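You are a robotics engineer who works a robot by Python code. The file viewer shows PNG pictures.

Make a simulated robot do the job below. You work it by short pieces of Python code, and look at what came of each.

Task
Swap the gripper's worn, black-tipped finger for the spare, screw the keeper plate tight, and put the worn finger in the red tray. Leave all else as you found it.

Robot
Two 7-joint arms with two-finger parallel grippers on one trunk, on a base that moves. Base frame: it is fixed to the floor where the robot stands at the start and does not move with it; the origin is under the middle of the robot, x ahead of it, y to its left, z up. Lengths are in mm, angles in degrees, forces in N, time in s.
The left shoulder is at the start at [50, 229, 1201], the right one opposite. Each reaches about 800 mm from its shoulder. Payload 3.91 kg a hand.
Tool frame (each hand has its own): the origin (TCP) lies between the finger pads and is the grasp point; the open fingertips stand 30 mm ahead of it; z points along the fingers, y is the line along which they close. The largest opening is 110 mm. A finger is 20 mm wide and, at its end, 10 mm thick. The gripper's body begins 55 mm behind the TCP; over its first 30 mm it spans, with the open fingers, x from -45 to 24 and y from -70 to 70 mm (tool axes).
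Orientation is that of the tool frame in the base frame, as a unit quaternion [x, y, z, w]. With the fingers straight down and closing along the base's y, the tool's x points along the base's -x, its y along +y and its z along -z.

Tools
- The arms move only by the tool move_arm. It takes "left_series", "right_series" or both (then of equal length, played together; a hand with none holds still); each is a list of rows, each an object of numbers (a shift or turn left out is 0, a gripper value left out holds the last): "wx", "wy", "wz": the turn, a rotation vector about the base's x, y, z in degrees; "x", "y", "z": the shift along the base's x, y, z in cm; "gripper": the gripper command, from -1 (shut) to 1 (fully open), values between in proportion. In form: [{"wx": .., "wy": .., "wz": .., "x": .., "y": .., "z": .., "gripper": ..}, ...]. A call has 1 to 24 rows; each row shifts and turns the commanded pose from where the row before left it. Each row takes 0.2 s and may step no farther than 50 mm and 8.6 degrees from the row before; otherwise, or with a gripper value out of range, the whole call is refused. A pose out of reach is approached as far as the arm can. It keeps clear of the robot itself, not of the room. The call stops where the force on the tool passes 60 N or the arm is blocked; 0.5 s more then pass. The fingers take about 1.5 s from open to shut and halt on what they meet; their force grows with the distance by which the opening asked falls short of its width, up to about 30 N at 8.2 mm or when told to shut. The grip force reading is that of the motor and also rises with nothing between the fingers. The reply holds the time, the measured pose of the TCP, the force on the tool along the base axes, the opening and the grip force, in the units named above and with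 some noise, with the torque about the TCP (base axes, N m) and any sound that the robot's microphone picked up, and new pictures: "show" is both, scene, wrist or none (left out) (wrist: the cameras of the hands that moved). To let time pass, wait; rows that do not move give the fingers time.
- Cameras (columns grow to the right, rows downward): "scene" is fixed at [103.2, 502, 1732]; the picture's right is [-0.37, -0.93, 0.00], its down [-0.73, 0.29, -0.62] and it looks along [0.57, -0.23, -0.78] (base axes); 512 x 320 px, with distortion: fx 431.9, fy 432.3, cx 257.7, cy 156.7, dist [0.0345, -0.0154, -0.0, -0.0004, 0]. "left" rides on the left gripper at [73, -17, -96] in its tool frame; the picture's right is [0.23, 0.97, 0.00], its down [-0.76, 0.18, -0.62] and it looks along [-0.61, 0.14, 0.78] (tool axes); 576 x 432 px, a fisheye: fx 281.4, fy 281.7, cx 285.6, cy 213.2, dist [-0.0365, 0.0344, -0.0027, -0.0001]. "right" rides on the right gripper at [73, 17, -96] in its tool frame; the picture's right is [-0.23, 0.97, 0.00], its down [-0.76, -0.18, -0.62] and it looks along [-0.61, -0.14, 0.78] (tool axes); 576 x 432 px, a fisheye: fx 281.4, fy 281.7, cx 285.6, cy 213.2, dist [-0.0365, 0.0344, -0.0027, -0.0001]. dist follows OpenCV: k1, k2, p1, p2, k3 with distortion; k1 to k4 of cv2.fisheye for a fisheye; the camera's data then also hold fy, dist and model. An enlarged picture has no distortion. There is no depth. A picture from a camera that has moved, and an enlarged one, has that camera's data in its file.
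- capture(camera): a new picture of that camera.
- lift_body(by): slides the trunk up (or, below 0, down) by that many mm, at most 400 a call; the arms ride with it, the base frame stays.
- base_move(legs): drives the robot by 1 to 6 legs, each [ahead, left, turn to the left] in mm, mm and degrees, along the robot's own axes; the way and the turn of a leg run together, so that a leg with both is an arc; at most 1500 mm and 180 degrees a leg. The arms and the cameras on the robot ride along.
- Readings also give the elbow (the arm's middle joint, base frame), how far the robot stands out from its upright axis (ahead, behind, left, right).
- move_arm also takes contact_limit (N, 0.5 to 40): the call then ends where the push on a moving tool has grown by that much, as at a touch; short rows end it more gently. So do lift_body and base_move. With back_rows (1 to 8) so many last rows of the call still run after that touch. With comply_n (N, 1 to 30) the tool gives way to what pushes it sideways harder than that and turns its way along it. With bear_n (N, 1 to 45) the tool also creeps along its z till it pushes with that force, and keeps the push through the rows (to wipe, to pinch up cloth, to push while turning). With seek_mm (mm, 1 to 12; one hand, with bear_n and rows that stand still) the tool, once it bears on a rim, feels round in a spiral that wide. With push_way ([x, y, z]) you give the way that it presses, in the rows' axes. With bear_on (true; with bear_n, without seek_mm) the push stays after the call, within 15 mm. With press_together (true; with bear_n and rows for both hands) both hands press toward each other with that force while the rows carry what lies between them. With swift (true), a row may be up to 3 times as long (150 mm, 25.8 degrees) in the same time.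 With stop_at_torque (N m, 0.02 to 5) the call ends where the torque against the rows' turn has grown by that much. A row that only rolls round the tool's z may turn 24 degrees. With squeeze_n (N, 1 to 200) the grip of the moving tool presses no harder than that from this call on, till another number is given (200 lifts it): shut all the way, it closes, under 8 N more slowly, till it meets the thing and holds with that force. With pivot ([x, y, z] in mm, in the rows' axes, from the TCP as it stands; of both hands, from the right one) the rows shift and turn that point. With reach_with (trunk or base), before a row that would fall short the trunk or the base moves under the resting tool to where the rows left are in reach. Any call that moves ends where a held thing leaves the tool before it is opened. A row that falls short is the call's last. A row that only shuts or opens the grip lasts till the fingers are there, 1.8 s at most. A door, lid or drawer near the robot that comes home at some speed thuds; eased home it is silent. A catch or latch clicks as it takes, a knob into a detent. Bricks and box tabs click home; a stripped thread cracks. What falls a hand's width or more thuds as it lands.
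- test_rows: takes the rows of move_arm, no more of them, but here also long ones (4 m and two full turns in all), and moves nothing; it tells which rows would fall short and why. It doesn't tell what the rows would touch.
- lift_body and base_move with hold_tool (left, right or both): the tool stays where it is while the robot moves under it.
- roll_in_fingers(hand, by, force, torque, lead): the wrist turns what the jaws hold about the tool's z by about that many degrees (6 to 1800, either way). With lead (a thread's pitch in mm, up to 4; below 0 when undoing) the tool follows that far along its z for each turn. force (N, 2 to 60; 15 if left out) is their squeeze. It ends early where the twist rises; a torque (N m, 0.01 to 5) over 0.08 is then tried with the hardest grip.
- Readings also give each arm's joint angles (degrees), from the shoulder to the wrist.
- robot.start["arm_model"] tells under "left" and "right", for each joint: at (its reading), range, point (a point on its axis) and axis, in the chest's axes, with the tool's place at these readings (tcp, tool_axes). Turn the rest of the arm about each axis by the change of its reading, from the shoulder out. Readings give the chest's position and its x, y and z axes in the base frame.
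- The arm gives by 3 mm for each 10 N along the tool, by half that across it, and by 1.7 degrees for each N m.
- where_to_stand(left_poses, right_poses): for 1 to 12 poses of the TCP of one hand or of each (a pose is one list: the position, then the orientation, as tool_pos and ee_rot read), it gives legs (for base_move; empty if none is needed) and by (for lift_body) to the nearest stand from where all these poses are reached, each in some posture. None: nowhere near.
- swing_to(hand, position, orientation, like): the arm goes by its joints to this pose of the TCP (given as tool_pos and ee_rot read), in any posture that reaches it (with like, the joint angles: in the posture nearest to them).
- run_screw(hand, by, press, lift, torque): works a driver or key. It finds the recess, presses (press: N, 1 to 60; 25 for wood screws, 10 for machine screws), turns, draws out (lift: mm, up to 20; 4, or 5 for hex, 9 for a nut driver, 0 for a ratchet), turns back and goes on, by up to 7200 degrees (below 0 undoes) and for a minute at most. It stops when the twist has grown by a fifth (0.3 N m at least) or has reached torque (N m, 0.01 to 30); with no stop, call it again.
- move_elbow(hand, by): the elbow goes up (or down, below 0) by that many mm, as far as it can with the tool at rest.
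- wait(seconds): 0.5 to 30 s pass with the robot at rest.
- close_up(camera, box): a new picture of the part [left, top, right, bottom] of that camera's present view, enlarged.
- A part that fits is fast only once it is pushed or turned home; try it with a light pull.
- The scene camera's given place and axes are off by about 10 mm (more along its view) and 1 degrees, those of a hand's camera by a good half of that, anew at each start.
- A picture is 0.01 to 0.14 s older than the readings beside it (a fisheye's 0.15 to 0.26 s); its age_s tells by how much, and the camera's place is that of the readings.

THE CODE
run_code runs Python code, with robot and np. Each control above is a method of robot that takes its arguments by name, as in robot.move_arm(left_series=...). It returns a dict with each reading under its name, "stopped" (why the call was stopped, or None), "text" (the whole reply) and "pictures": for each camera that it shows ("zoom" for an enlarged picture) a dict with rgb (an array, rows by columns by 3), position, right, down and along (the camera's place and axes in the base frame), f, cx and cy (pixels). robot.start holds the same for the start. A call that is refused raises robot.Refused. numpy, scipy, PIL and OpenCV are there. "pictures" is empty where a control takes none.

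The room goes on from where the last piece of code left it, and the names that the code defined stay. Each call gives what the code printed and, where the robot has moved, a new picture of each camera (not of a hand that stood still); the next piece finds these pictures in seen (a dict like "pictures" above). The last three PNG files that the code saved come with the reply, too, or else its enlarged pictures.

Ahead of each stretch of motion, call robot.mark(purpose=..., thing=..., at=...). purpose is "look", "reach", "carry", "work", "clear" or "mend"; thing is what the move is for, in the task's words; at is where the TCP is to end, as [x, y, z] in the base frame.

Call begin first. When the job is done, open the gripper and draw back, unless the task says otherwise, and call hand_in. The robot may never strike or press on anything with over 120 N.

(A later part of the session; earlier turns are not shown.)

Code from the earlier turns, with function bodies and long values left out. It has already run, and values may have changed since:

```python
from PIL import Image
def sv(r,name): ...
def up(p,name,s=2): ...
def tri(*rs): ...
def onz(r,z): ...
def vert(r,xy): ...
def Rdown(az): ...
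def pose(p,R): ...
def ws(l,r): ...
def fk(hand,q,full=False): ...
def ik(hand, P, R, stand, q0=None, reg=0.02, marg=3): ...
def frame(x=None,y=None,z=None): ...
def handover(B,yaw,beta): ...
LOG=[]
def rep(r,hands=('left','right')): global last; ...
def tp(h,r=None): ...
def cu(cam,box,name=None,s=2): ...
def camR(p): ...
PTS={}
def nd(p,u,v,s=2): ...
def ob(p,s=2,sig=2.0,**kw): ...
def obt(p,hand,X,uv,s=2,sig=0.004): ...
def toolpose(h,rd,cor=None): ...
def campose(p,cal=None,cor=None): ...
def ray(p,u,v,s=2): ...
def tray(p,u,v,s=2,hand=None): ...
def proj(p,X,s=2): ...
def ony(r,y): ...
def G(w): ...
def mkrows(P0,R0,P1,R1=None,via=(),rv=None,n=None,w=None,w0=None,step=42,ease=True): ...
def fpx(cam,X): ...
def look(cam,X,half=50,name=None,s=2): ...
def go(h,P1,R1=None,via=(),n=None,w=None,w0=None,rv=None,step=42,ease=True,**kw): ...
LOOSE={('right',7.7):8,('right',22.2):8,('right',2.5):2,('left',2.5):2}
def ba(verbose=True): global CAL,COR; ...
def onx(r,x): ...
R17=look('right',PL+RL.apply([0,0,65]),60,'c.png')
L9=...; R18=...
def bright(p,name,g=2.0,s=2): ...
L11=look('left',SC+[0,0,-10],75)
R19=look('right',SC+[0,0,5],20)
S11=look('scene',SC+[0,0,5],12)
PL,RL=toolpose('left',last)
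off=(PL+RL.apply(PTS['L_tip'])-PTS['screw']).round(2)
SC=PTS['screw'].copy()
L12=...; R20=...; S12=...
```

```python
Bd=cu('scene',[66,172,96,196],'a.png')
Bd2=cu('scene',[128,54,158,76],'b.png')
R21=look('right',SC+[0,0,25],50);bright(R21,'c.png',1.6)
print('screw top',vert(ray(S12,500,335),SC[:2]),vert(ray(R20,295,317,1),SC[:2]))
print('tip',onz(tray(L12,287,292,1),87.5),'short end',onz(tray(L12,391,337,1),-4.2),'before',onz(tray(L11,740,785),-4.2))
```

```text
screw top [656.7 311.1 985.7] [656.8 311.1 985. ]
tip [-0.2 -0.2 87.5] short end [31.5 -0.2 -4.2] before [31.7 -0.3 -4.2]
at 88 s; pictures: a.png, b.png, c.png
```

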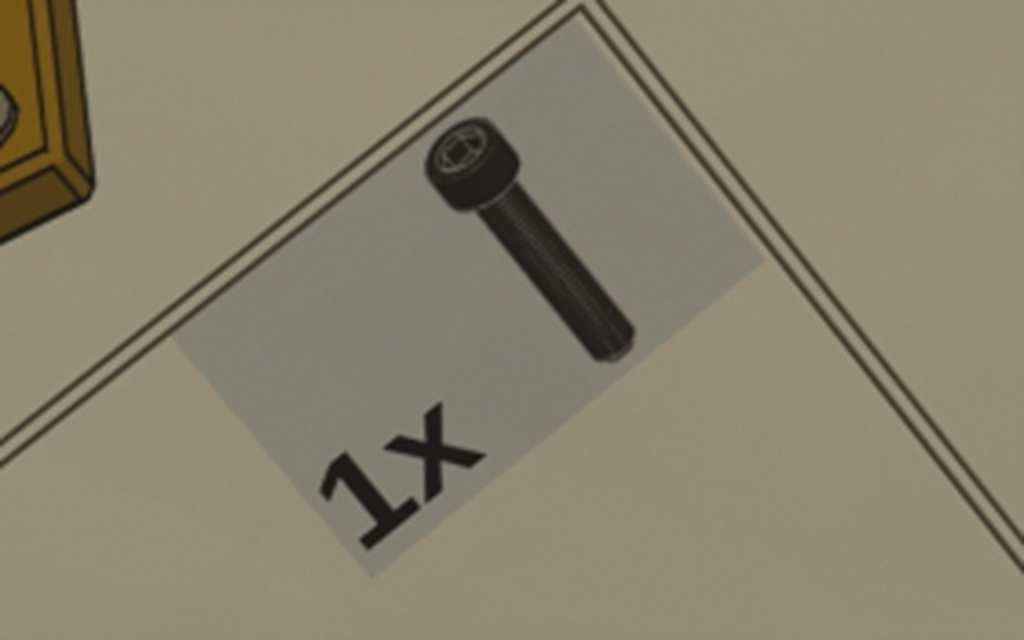

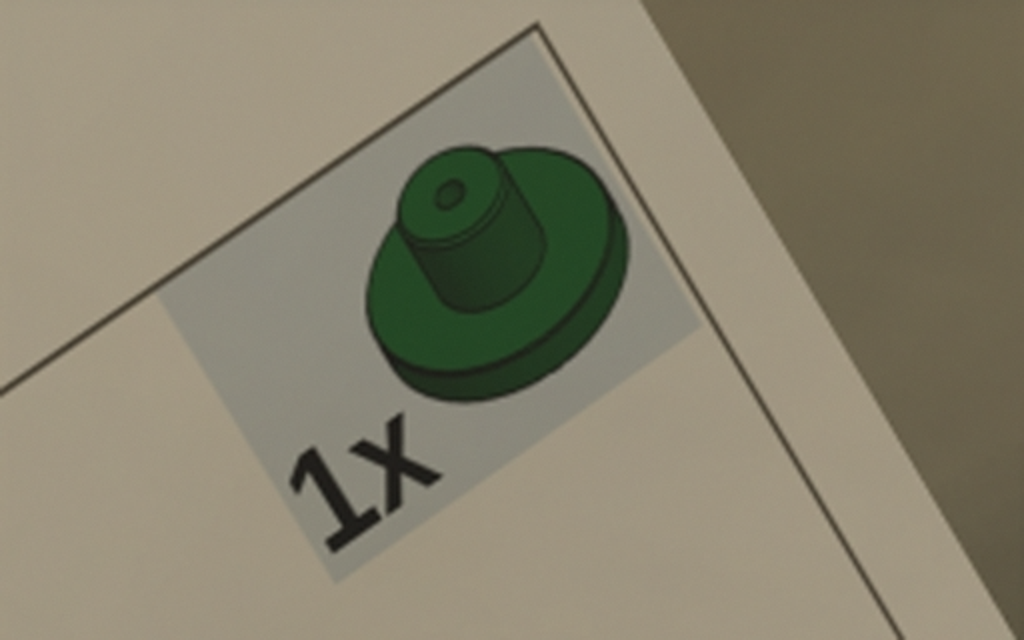

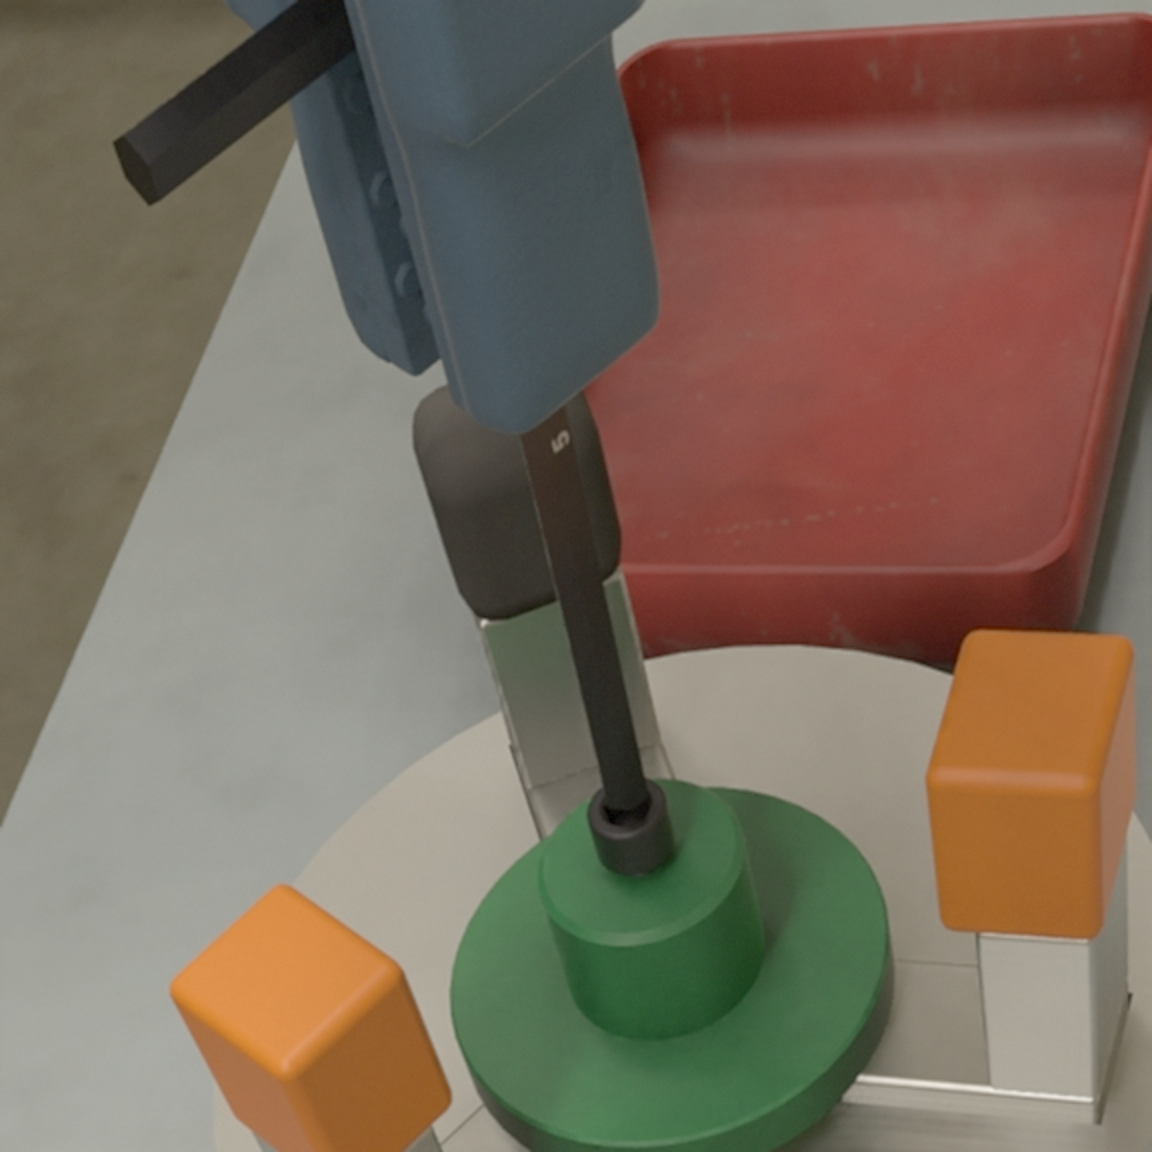

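```python
TIP=np.array([-0.2,-0.2,87.6])
def upright(ztip):
    PL,RL=tp('left');z=RL.apply([0,0,1]);w=np.degrees(np.cross(z,[0,0,-1]))
    tipw=PL+RL.apply(TIP);d=np.r_[SC[:2]+[0.3,0],ztip]-tipw;print('lean',w.round(2),'shift',d.round(2))
    return rep(robot.move_arm(left_series=[dict(wx=float(w[0]),wy=float(w[1]),x=float(d[0]/10*.6),y=float(d[1]/10*.6),z=float(d[2]/10))],pivot=[float(x) for x in RL.apply(TIP)]),['left'])
robot.mark(purpose='work',thing='keeper plate screw',at=[657,311,1073])
upright(990.5)
r=rep(robot.run_screw(hand='left',by=-900,press=6,lift=5),['left'])
L12=look('left',SC+[0,0,10],60);bright(L12,'a.png',1.5,1)
R20=look('right',SC+[0,0,5],20);bright(R20,'b.png',1.6,1)
S12=look('scene',SC+[0,0,5],12);bright(S12,'c.png',1.6)
```

```text
lean [ 0.5  -0.63  0.  ] shift [-0.16  1.93  0.9 ]
t 88.4 stopped: None chest [329.2, 86.8, 1205.3]
  left [654.5, 310.8, 1078.4] [-0.626, 0.78, 0.001, 0.003] F [-0.6, 0.2, 0.2] M [0.03, 0.01, 0.03] w 4.5 g 29.9 q [88.8, 4.6, -77.6, 92.7, 89.1, -102.4, 122.7]
  extra {"left joints allow a turn about the tool's z of": [290.0, -50.0]}
t 140.5 stopped: None chest [327.8, 87.6, 1203.9]
  left [657.6, 309.4, 1079.8] [0.728, -0.685, -0.002, 0.004] F [-0.6, -0.1, 0.2] M [0.04, 0.01, 0.0] w 4.5 g 29.4 q [88.0, 3.7, -75.7, 91.3, 88.8, -104.4, 138.0]
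  extra {'turned': -584.0}
at 141 s; pictures: scene, left, a.png, b.png, c.png
```

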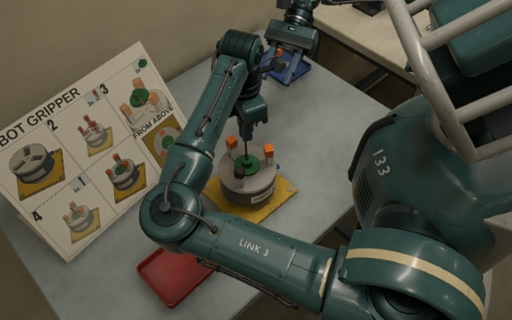

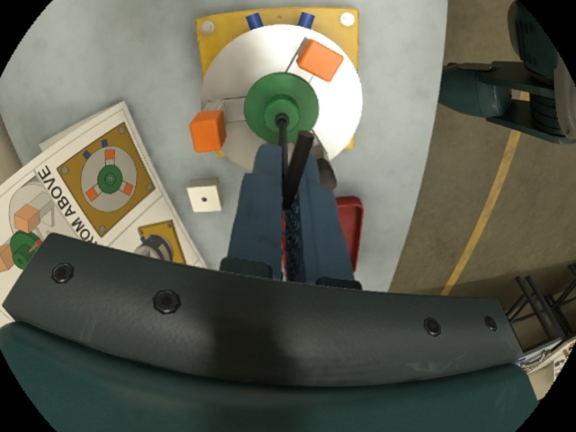

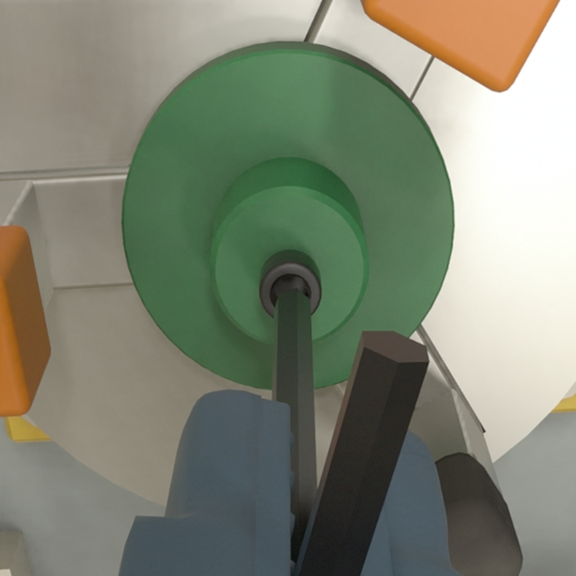

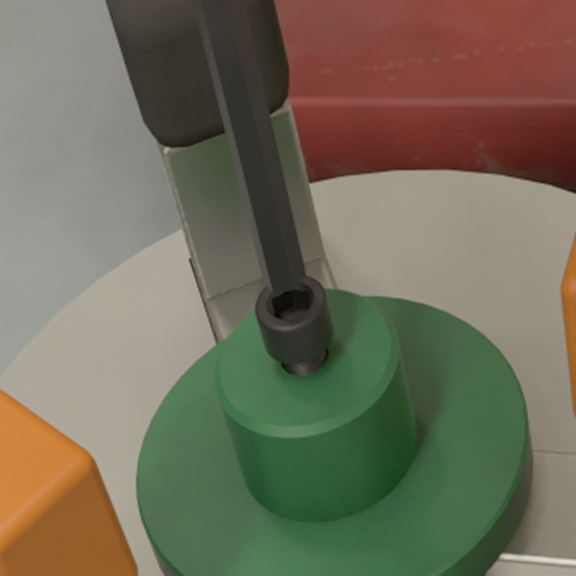

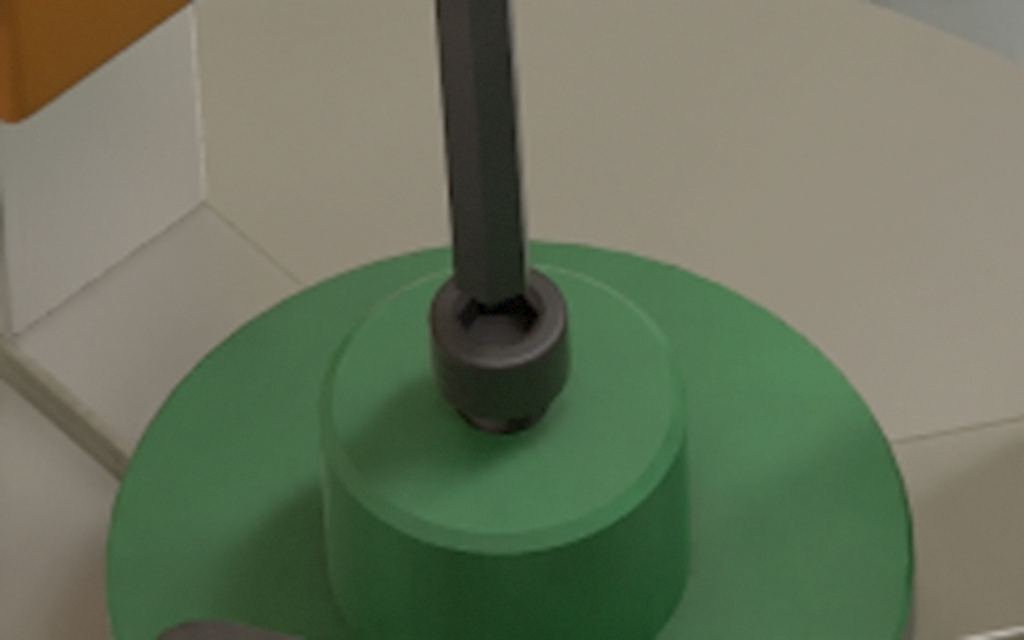

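```python
import cv2
def headshift(Sa,Sb):
    a=Sa['rgb'][160:224,214:288].astype(np.float32);b=Sb['rgb'].astype(np.float32)
    f=lambda x:(x[...,1]-x[...,0])/(x.sum(-1)+20)
    A=Sa['rgb'].astype(np.float32)[176:212,212:290];m=cv2.matchTemplate(b[100:240,195:310],A,cv2.TM_CCOEFF_NORMED)
    m=cv2.resize(m,None,fx=8,fy=8,interpolation=cv2.INTER_CUBIC);_,v,_,l=cv2.minMaxLoc(m)
    du=(l[0]+.5)/8-.5+195-212;dv=(l[1]+.5)/8-.5+100-176
    return round(v,2),round(du*2,1),round(vert(ray(Sb,501+2*du,351+2*dv),SC[:2])[2]-vert(ray(Sa,501,351),SC[:2])[2],2)
print(headshift(S11,S12))
robot.mark(purpose='work',thing='keeper plate screw',at=[657,311,1072])
r=rep(robot.move_arm(left_series=[dict(wz=-303/13)]*13),['left'])
R20=look('right',SC+[0,0,5],20);bright(R20,'b.png',1.6,1)
S12=look('scene',SC+[0,0,5],12);bright(S12,'c.png',1.6)
```

```text
(0.96, -1.1, np.float64(3.9))
t 143.6 stopped: None chest [328.8, 87.8, 1201.0]
  left [657.5, 308.9, 1080.0] [0.967, -0.255, 0.002, 0.006] F [0.7, 0.8, -0.8] M [0.01, 0.04, 0.0] w 4.5 g 29.3 q [90.6, 4.5, -77.9, 91.7, 91.4, -101.6, -164.7]
  extra {"left joints allow a turn about the tool's z of": [0.0, -340.0]}
at 144 s; pictures: scene, left, b.png, c.png
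```

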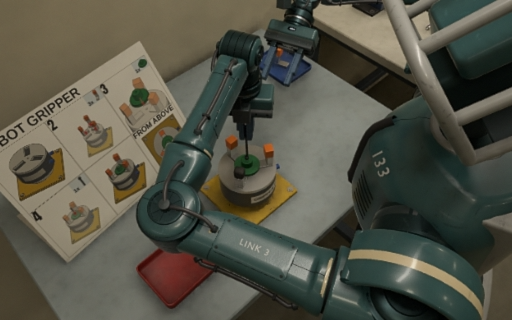

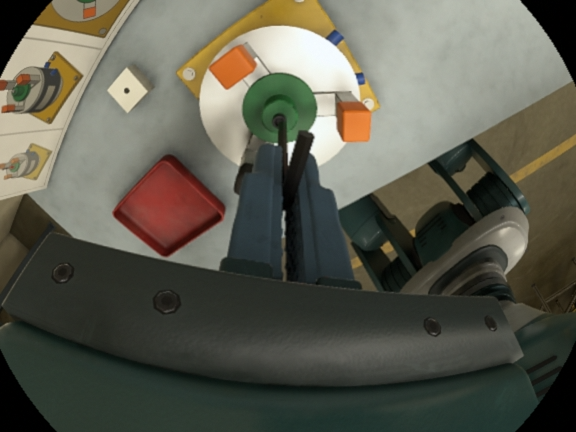

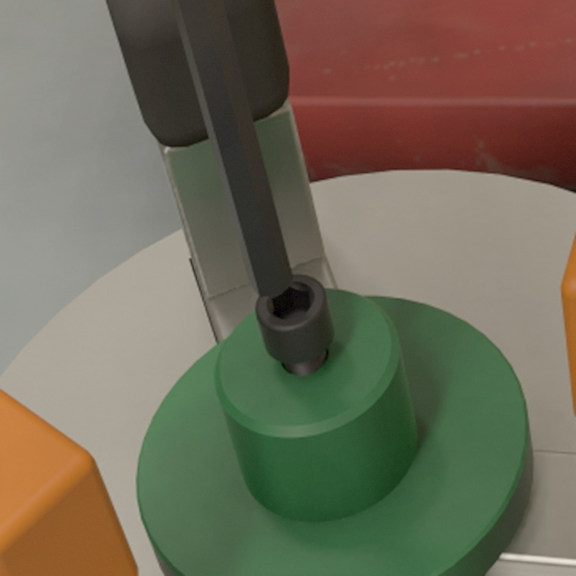

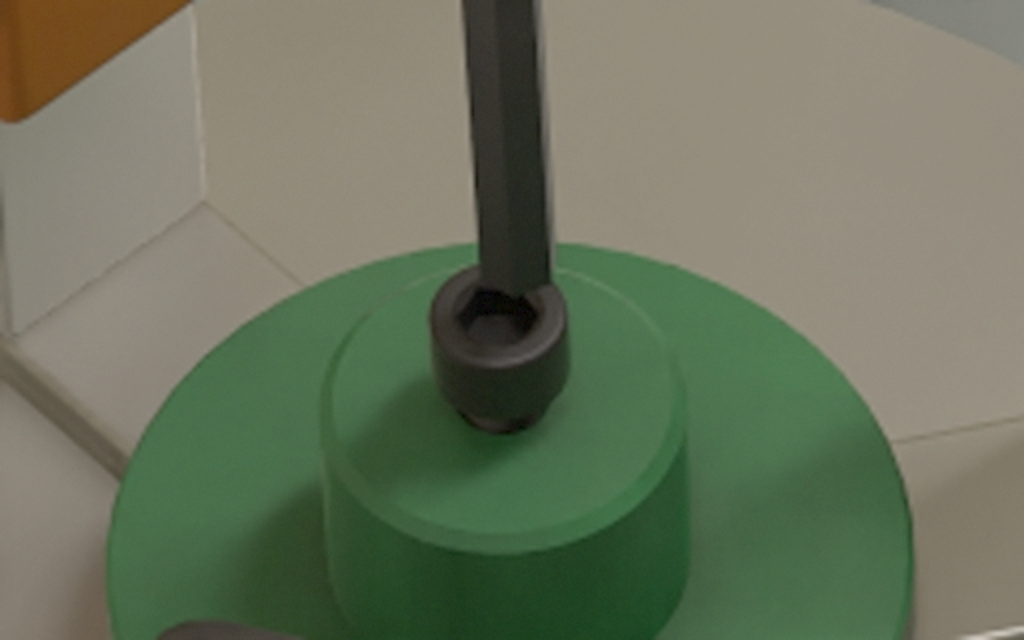

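```python
r=rep(robot.wait(seconds=0.5),['left'])
def views():
    global L12,R20,S12
    L12=look('left',SC+[0,0,7],22);bright(L12,'a.png',1.6,1)
    R20=look('right',SC+[0,0,5],20);bright(R20,'b.png',1.6,1)
    S12=look('scene',SC+[0,0,5],12);bright(S12,'c.png',1.6)
views()
```

```text
t 144.1 stopped: None chest [328.8, 88.0, 1201.0]
  left [656.5, 309.5, 1081.1] [0.967, -0.255, 0.002, 0.005] F [0.1, 0.3, 0.2] M [-0.02, -0.04, 0.0] w 4.5 g 29.7 q [90.6, 4.5, -77.9, 91.8, 91.3, -101.6, -164.6]
  extra {'left_mean force': [0.14, 0.0, -0.5], 'right_mean force': [-0.23, 0.66, 0.35]}
at 144 s; pictures: scene, a.png, b.png, c.png
```

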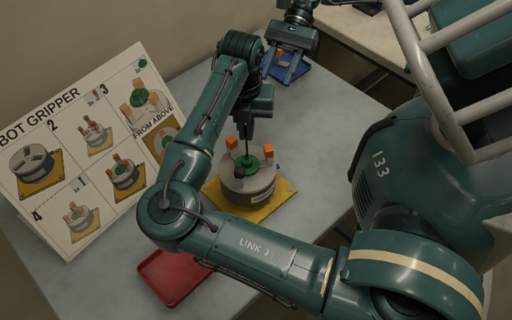

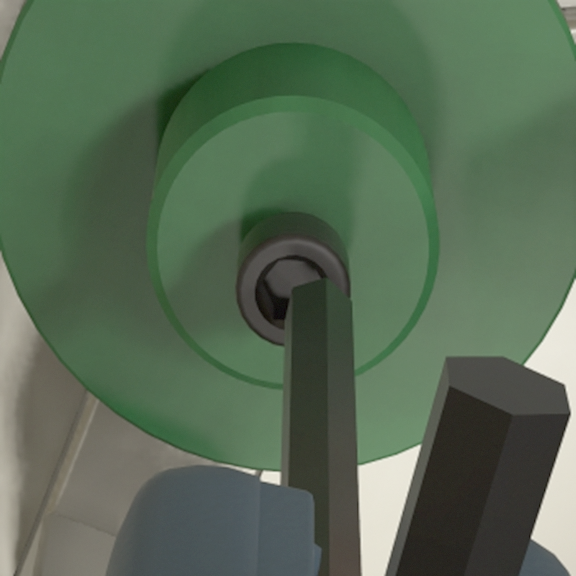

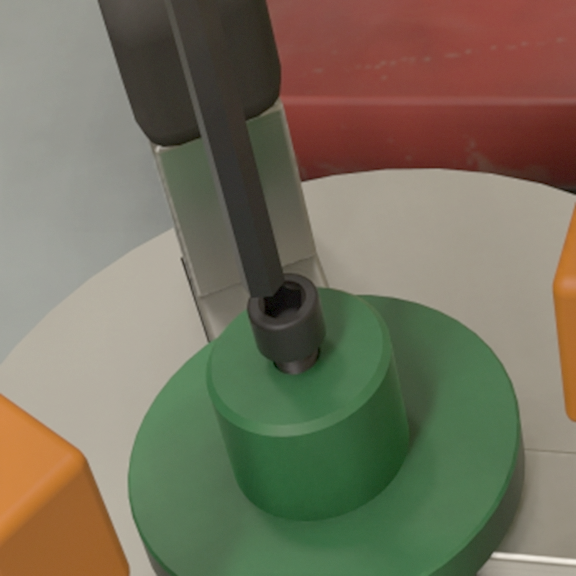

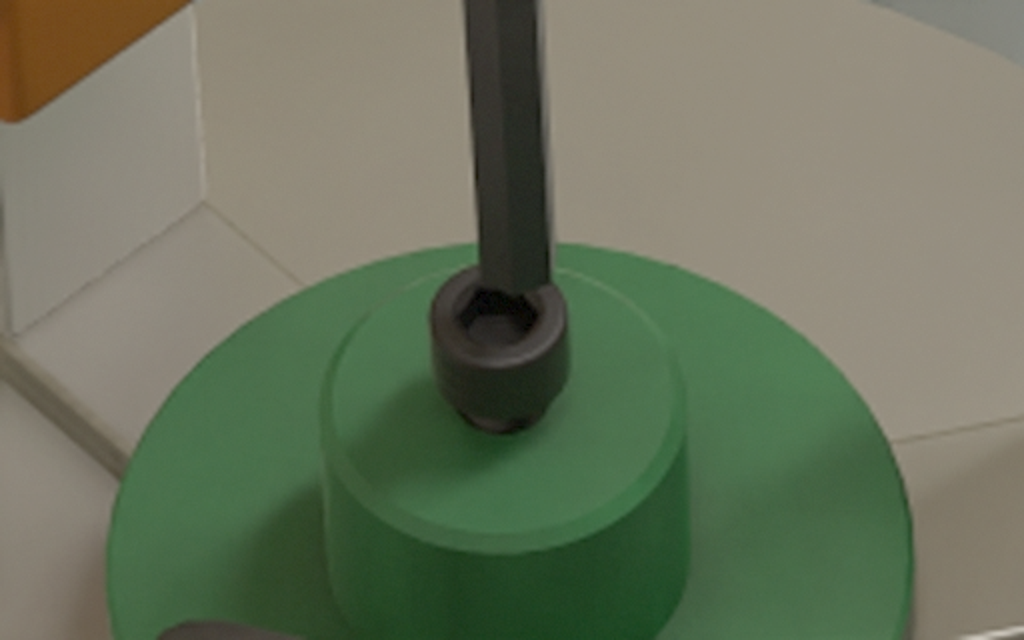

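```python
def rel(X,*obs):
    rs=[]
    for p,s,ref,uv in obs:
        o,d0=ray(p,*ref,s);_,d1=ray(p,*uv,s);t=(X-o)@d0;rs.append((X-d0*t,d1))
    A=np.zeros((3,3));b=np.zeros(3)
    for o,d in rs: M=np.eye(3)-np.outer(d,d);A+=M;b+=M@o
    x=np.linalg.solve(A,b)
    return (x-X).round(2),[round(float(np.linalg.norm(np.cross(x-o,d))),2) for o,d in rs]
off,e=rel(SC+[0,0,3.8],(L12,1,(293.5,291),(316,312)),(R20,1,(283,303),(263,280)),(S12,2,(499,318),(516,266)));print(off,e)
r=rep(robot.move_arm(left_series=[dict(x=float(-off[0]/10),y=float(-off[1]/10),z=float(-(off[2]-2)/10),wz=-2),dict(z=0)]),['left'])
r=rep(robot.move_arm(left_series=[dict(z=0)]*5,bear_n=4),['left'])
views()
```

```text
[-0.38 -1.69  5.39] [0.14, 0.28, 0.36]
t 144.6 stopped: None chest [328.8, 88.1, 1201.0]
  left [658.3, 312.9, 1076.6] [0.962, -0.272, 0.002, 0.005] F [0.2, 0.7, 0.6] M [0.04, -0.02, 0.02] w 4.5 g 29.7 q [90.3, 4.8, -78.1, 91.9, 90.9, -101.4, -166.9]
  extra {"left joints allow a turn about the tool's z of": [0.0, -340.0]}
t 145.7 stopped: None chest [328.6, 87.7, 1201.1]
  left [658.1, 311.1, 1075.5] [0.962, -0.272, 0.003, 0.005] F [-0.4, 0.0, 4.8] M [-0.06, 0.0, -0.01] w 4.5 g 29.8 q [89.9, 4.9, -78.3, 92.1, 90.6, -101.1, -166.9]
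  extra {'left_mean force': [0.36, -0.44, 2.34], 'right_mean force': [0.12, 0.19, 0.17], "left joints allow a turn about the tool's z of": [0.0, -340.0]}
at 146 s; pictures: scene, left, a.png, b.png, c.png
```

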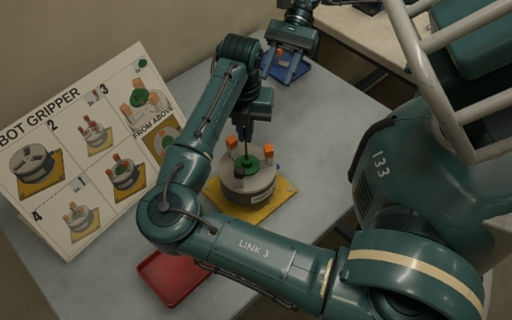

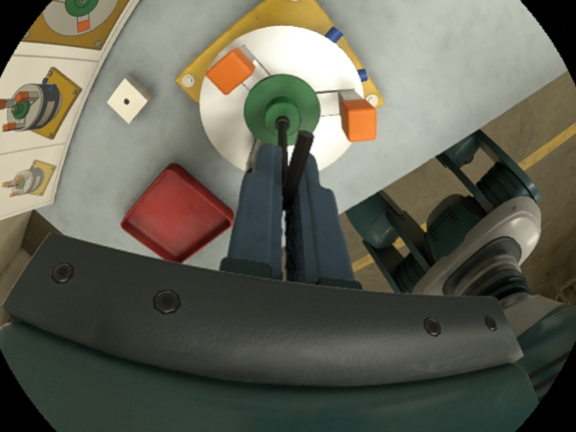

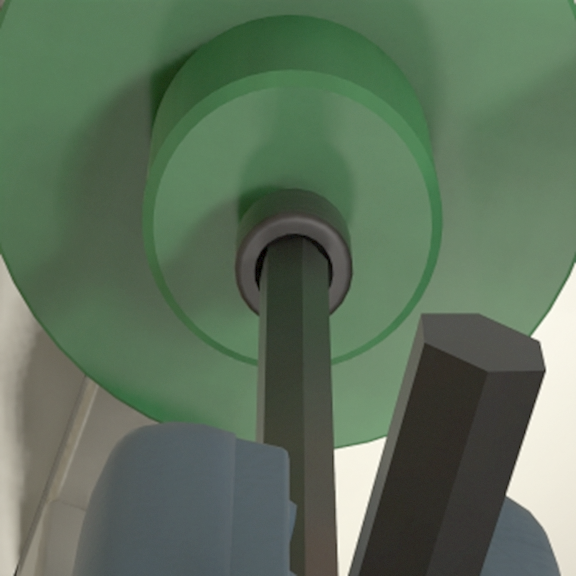

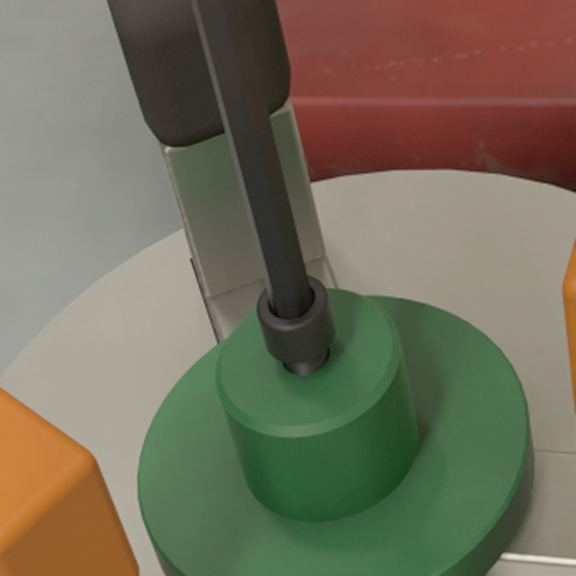

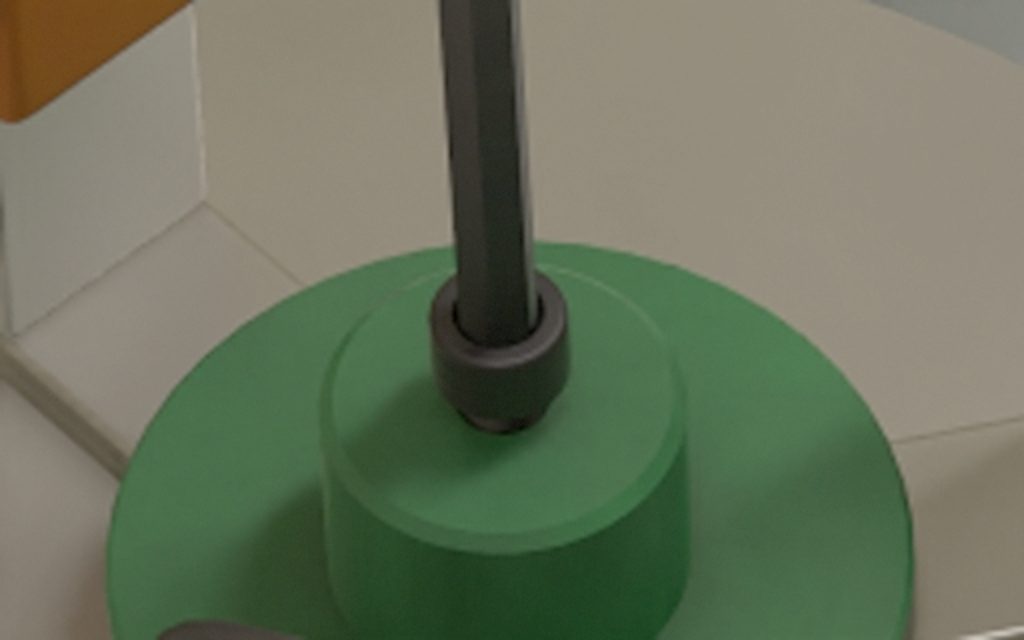

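```python
r=rep(robot.move_arm(left_series=[dict(wz=6)]*3+[dict(wz=12)]*2+[dict(wz=288/13)]*13,bear_n=5),['left'])
views();print(headshift(S11,S12))
```

```text
t 150.2 stopped: None chest [328.5, 87.7, 1201.0]
  left [658.1, 310.8, 1076.2] [0.858, -0.513, 0.004, 0.003] F [-0.9, -0.6, 4.7] M [0.01, 0.0, 0.0] w 4.5 g 30.3 q [82.0, 2.4, -69.4, 92.0, 82.5, -109.9, 162.5]
  extra {"left joints allow a turn about the tool's z of": [330.0, -10.0]}
(0.88, -1.4, np.float64(4.7))
at 150 s; pictures: scene, left, a.png, b.png, c.png
```

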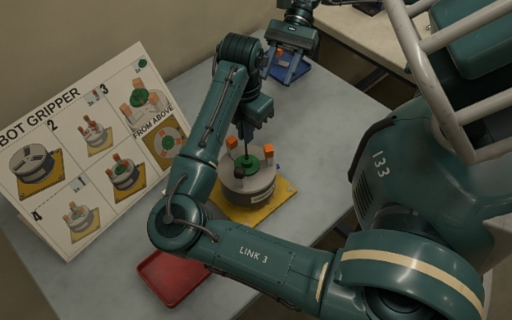

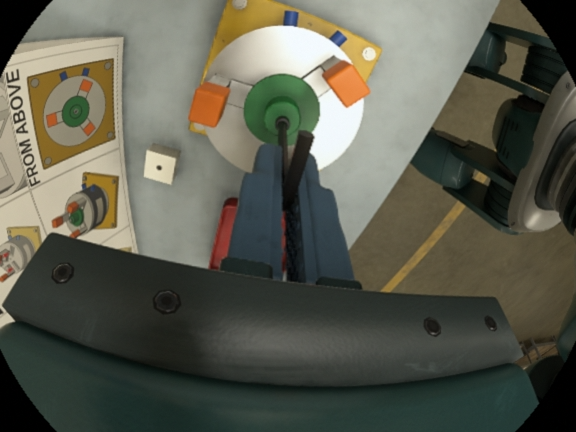

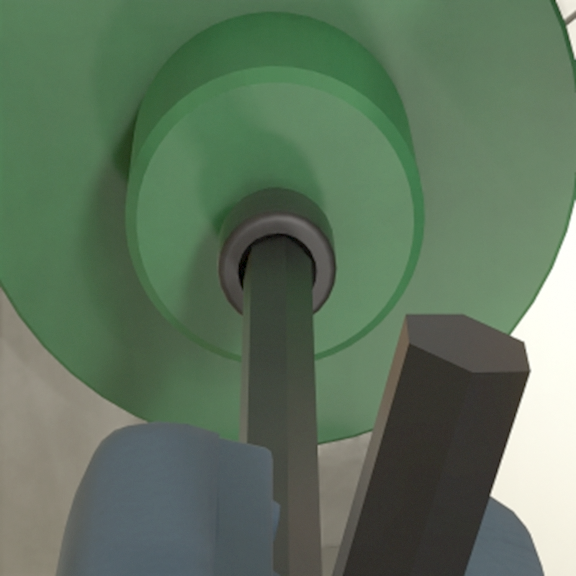

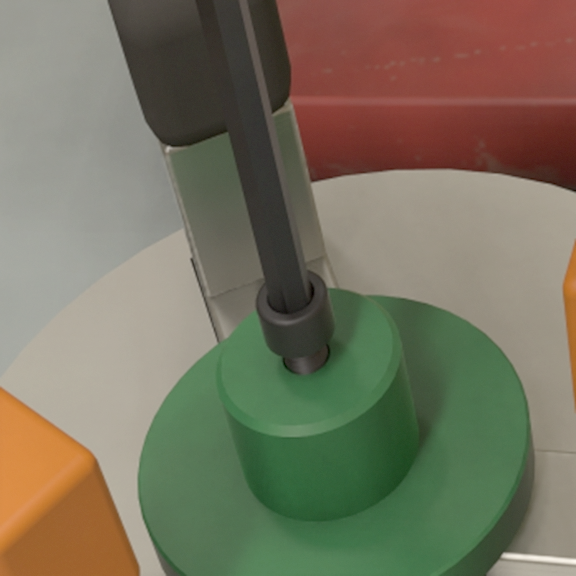

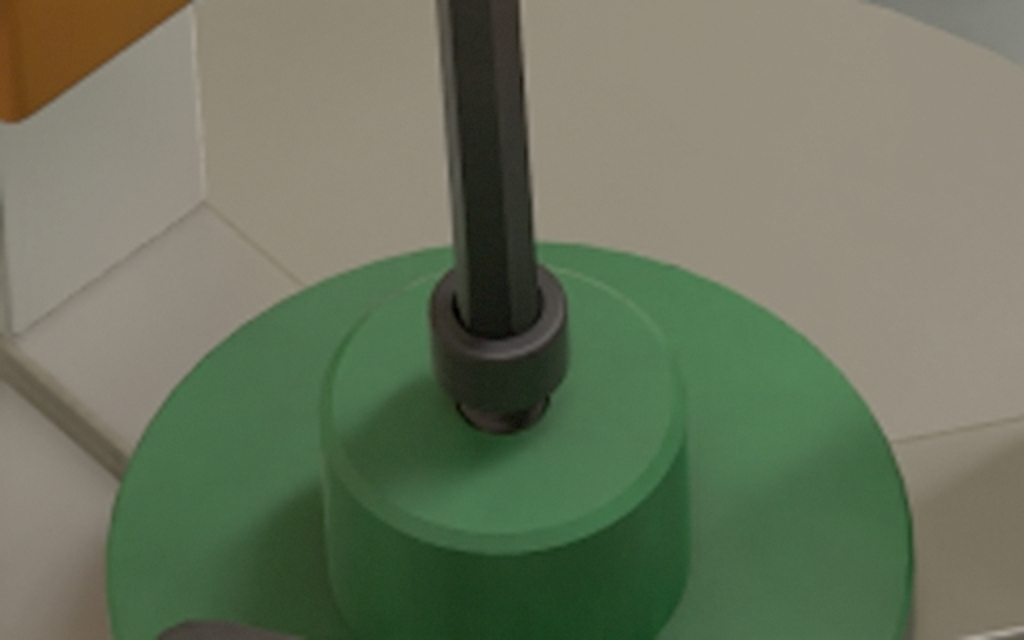

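```python
print(onx(tray(L12,277.5,268,1),-0.3),ony(tray(L12,277.5,268,1),-0.1),'short end',onz(tray(L12,467,344,1),-4.2))
R21=look('right',SC+[0,0,25],50);bright(R21,'c.png',1.6)
print(vert(ray(R17,483,243),ray(R17,483,243)[0][:2]+ray(R17,483,243)[1][:2]*140),ony(tray(R17,483,243,hand='left'),-2.5))
```

```text
[-0.3 -0.1 86.3] [-0.2 -0.1 86.2] short end [31.5 -0.2 -4.2]
[ 698.1  271.3 1089.3] [-0.9 -2.5 41.3]
at 150 s; pictures: c.png
```

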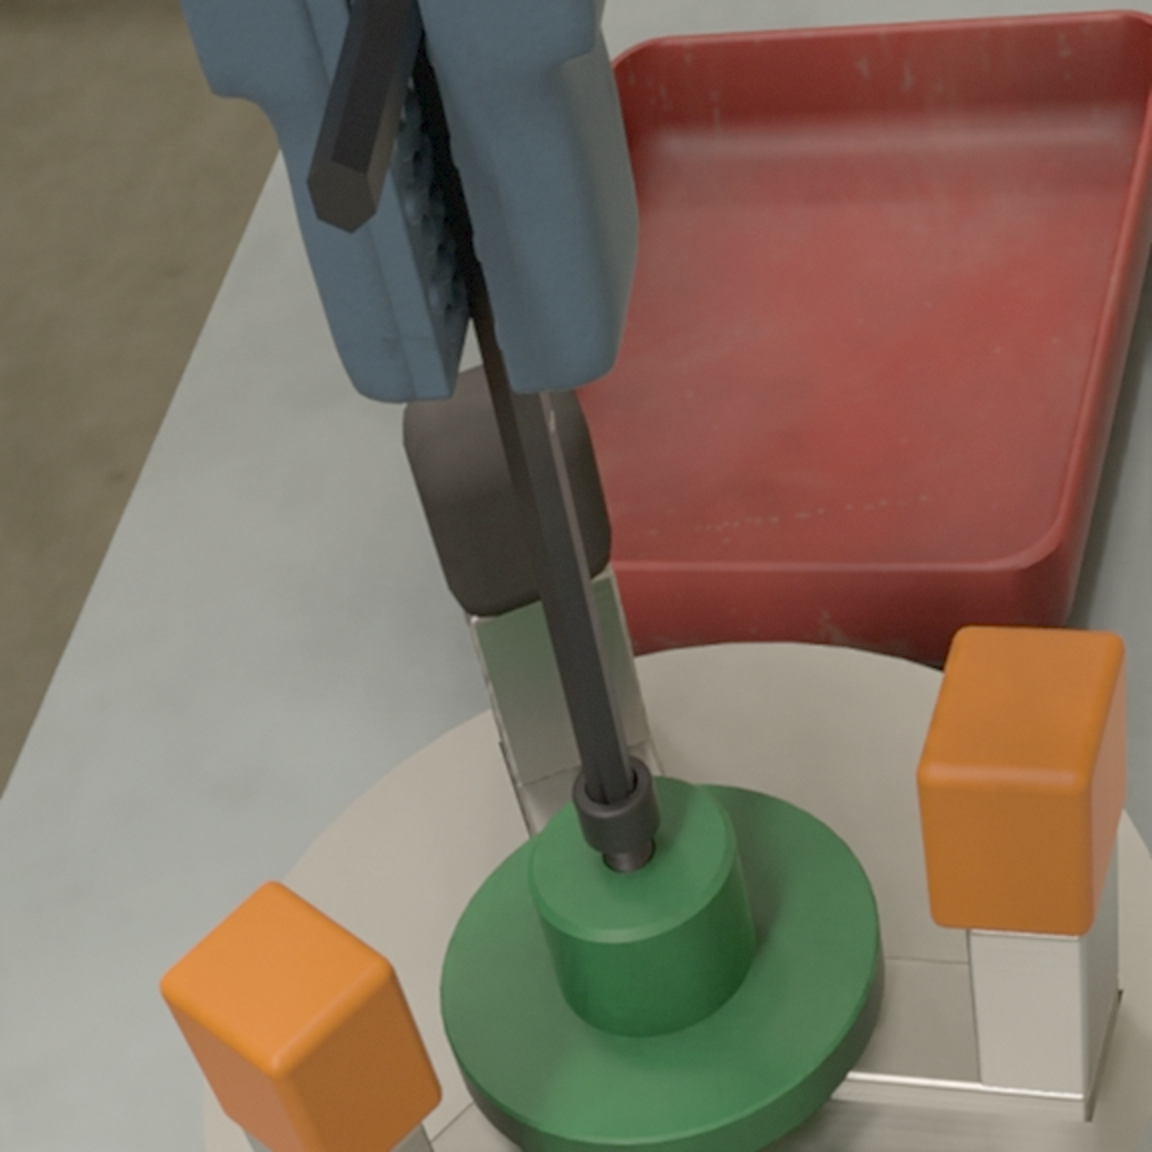

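```python
PL,RL=tp('left');P,R=tp('right')
LW=np.array([440,520,1125.]);RG=Rdown(-39.9)
rowsL=[dict(z=0.6),dict(z=1.8)]+mkrows(PL+[0,0,24],RL,LW,Rdown(10),via=[[625,340,1125]],n=13)+[dict(z=0)]*5
tg=np.r_[SC[:2],1011.5]
rowsR=[dict(z=0)]*6+mkrows(P,R,tg+[0,0,14],RG,via=[np.r_[SC[:2]+[10,-10],1062]],n=11,w=22)+[dict(z=-0.8),dict(z=-0.4),dict(z=-0.2)]
t=robot.test_rows(left_series=rowsL,right_series=rowsR);print(t['text'])
if 'every row' in t['text']:
    robot.mark(purpose='reach',thing='keeper plate screw',at=[float(x) for x in tg])
    r=rep(robot.move_arm(left_series=rowsL,right_series=rowsR))
    r=rep(robot.wait(seconds=0.5))
    R22=look('right',SC+[0,0,-5],105,'a.png');L13=look('left',SC+[0,0,-15],50,'b.png');S13=look('scene',SC+[0,0,0],35,'c.png')
```

```text
every row is in reach
t 154.5 stopped: None chest [327.7, 87.4, 1204.9]
  left [439.2, 521.9, 1122.7] [-0.089, 0.996, 0.004, 0.002] F [0.7, 0.5, -0.5] M [0.04, -0.02, 0.01] w 4.5 g 30.4 q [97.3, 60.1, -76.6, 119.5, 102.6, -105.1, 28.9]
  right [656.5, 310.9, 1011.1] [0.342, 0.94, -0.002, 0.0] F [0.6, -0.5, 0.3] M [-0.01, 0.0, -0.01] w 21.7 g 0.2 q [92.8, 27.1, -93.6, 109.7, -88.1, 87.0, -14.8]
  extra {"left joints allow a turn about the tool's z of": [200.0, -140.0], "right joints allow a turn about the tool's z of": [190.0, -150.0]}
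t 155.0 stopped: None chest [327.7, 87.4, 1204.9]
  left [439.2, 521.9, 1122.7] [-0.089, 0.996, 0.004, 0.002] F [-0.6, 0.9, 0.0] M [0.0, 0.0, 0.0] w 4.5 g 30.1 q [97.3, 60.1, -76.6, 119.5, 102.6, -105.1, 28.9]
  right [656.4, 311.0, 1011.2] [0.342, 0.94, -0.001, -0.001] F [-1.1, 0.2, -0.8] M [-0.03, -0.02, 0.01] w 21.7 g 0.0 q [92.8, 27.1, -93.6, 109.7, -88.1, 87.0, -14.8]
  extra {'left_mean force': [-0.19, 0.4, 0.1], 'right_mean force': [-0.44, -0.25, 0.09]}
at 155 s; pictures: scene, right, left, a.png, b.png, c.png
```

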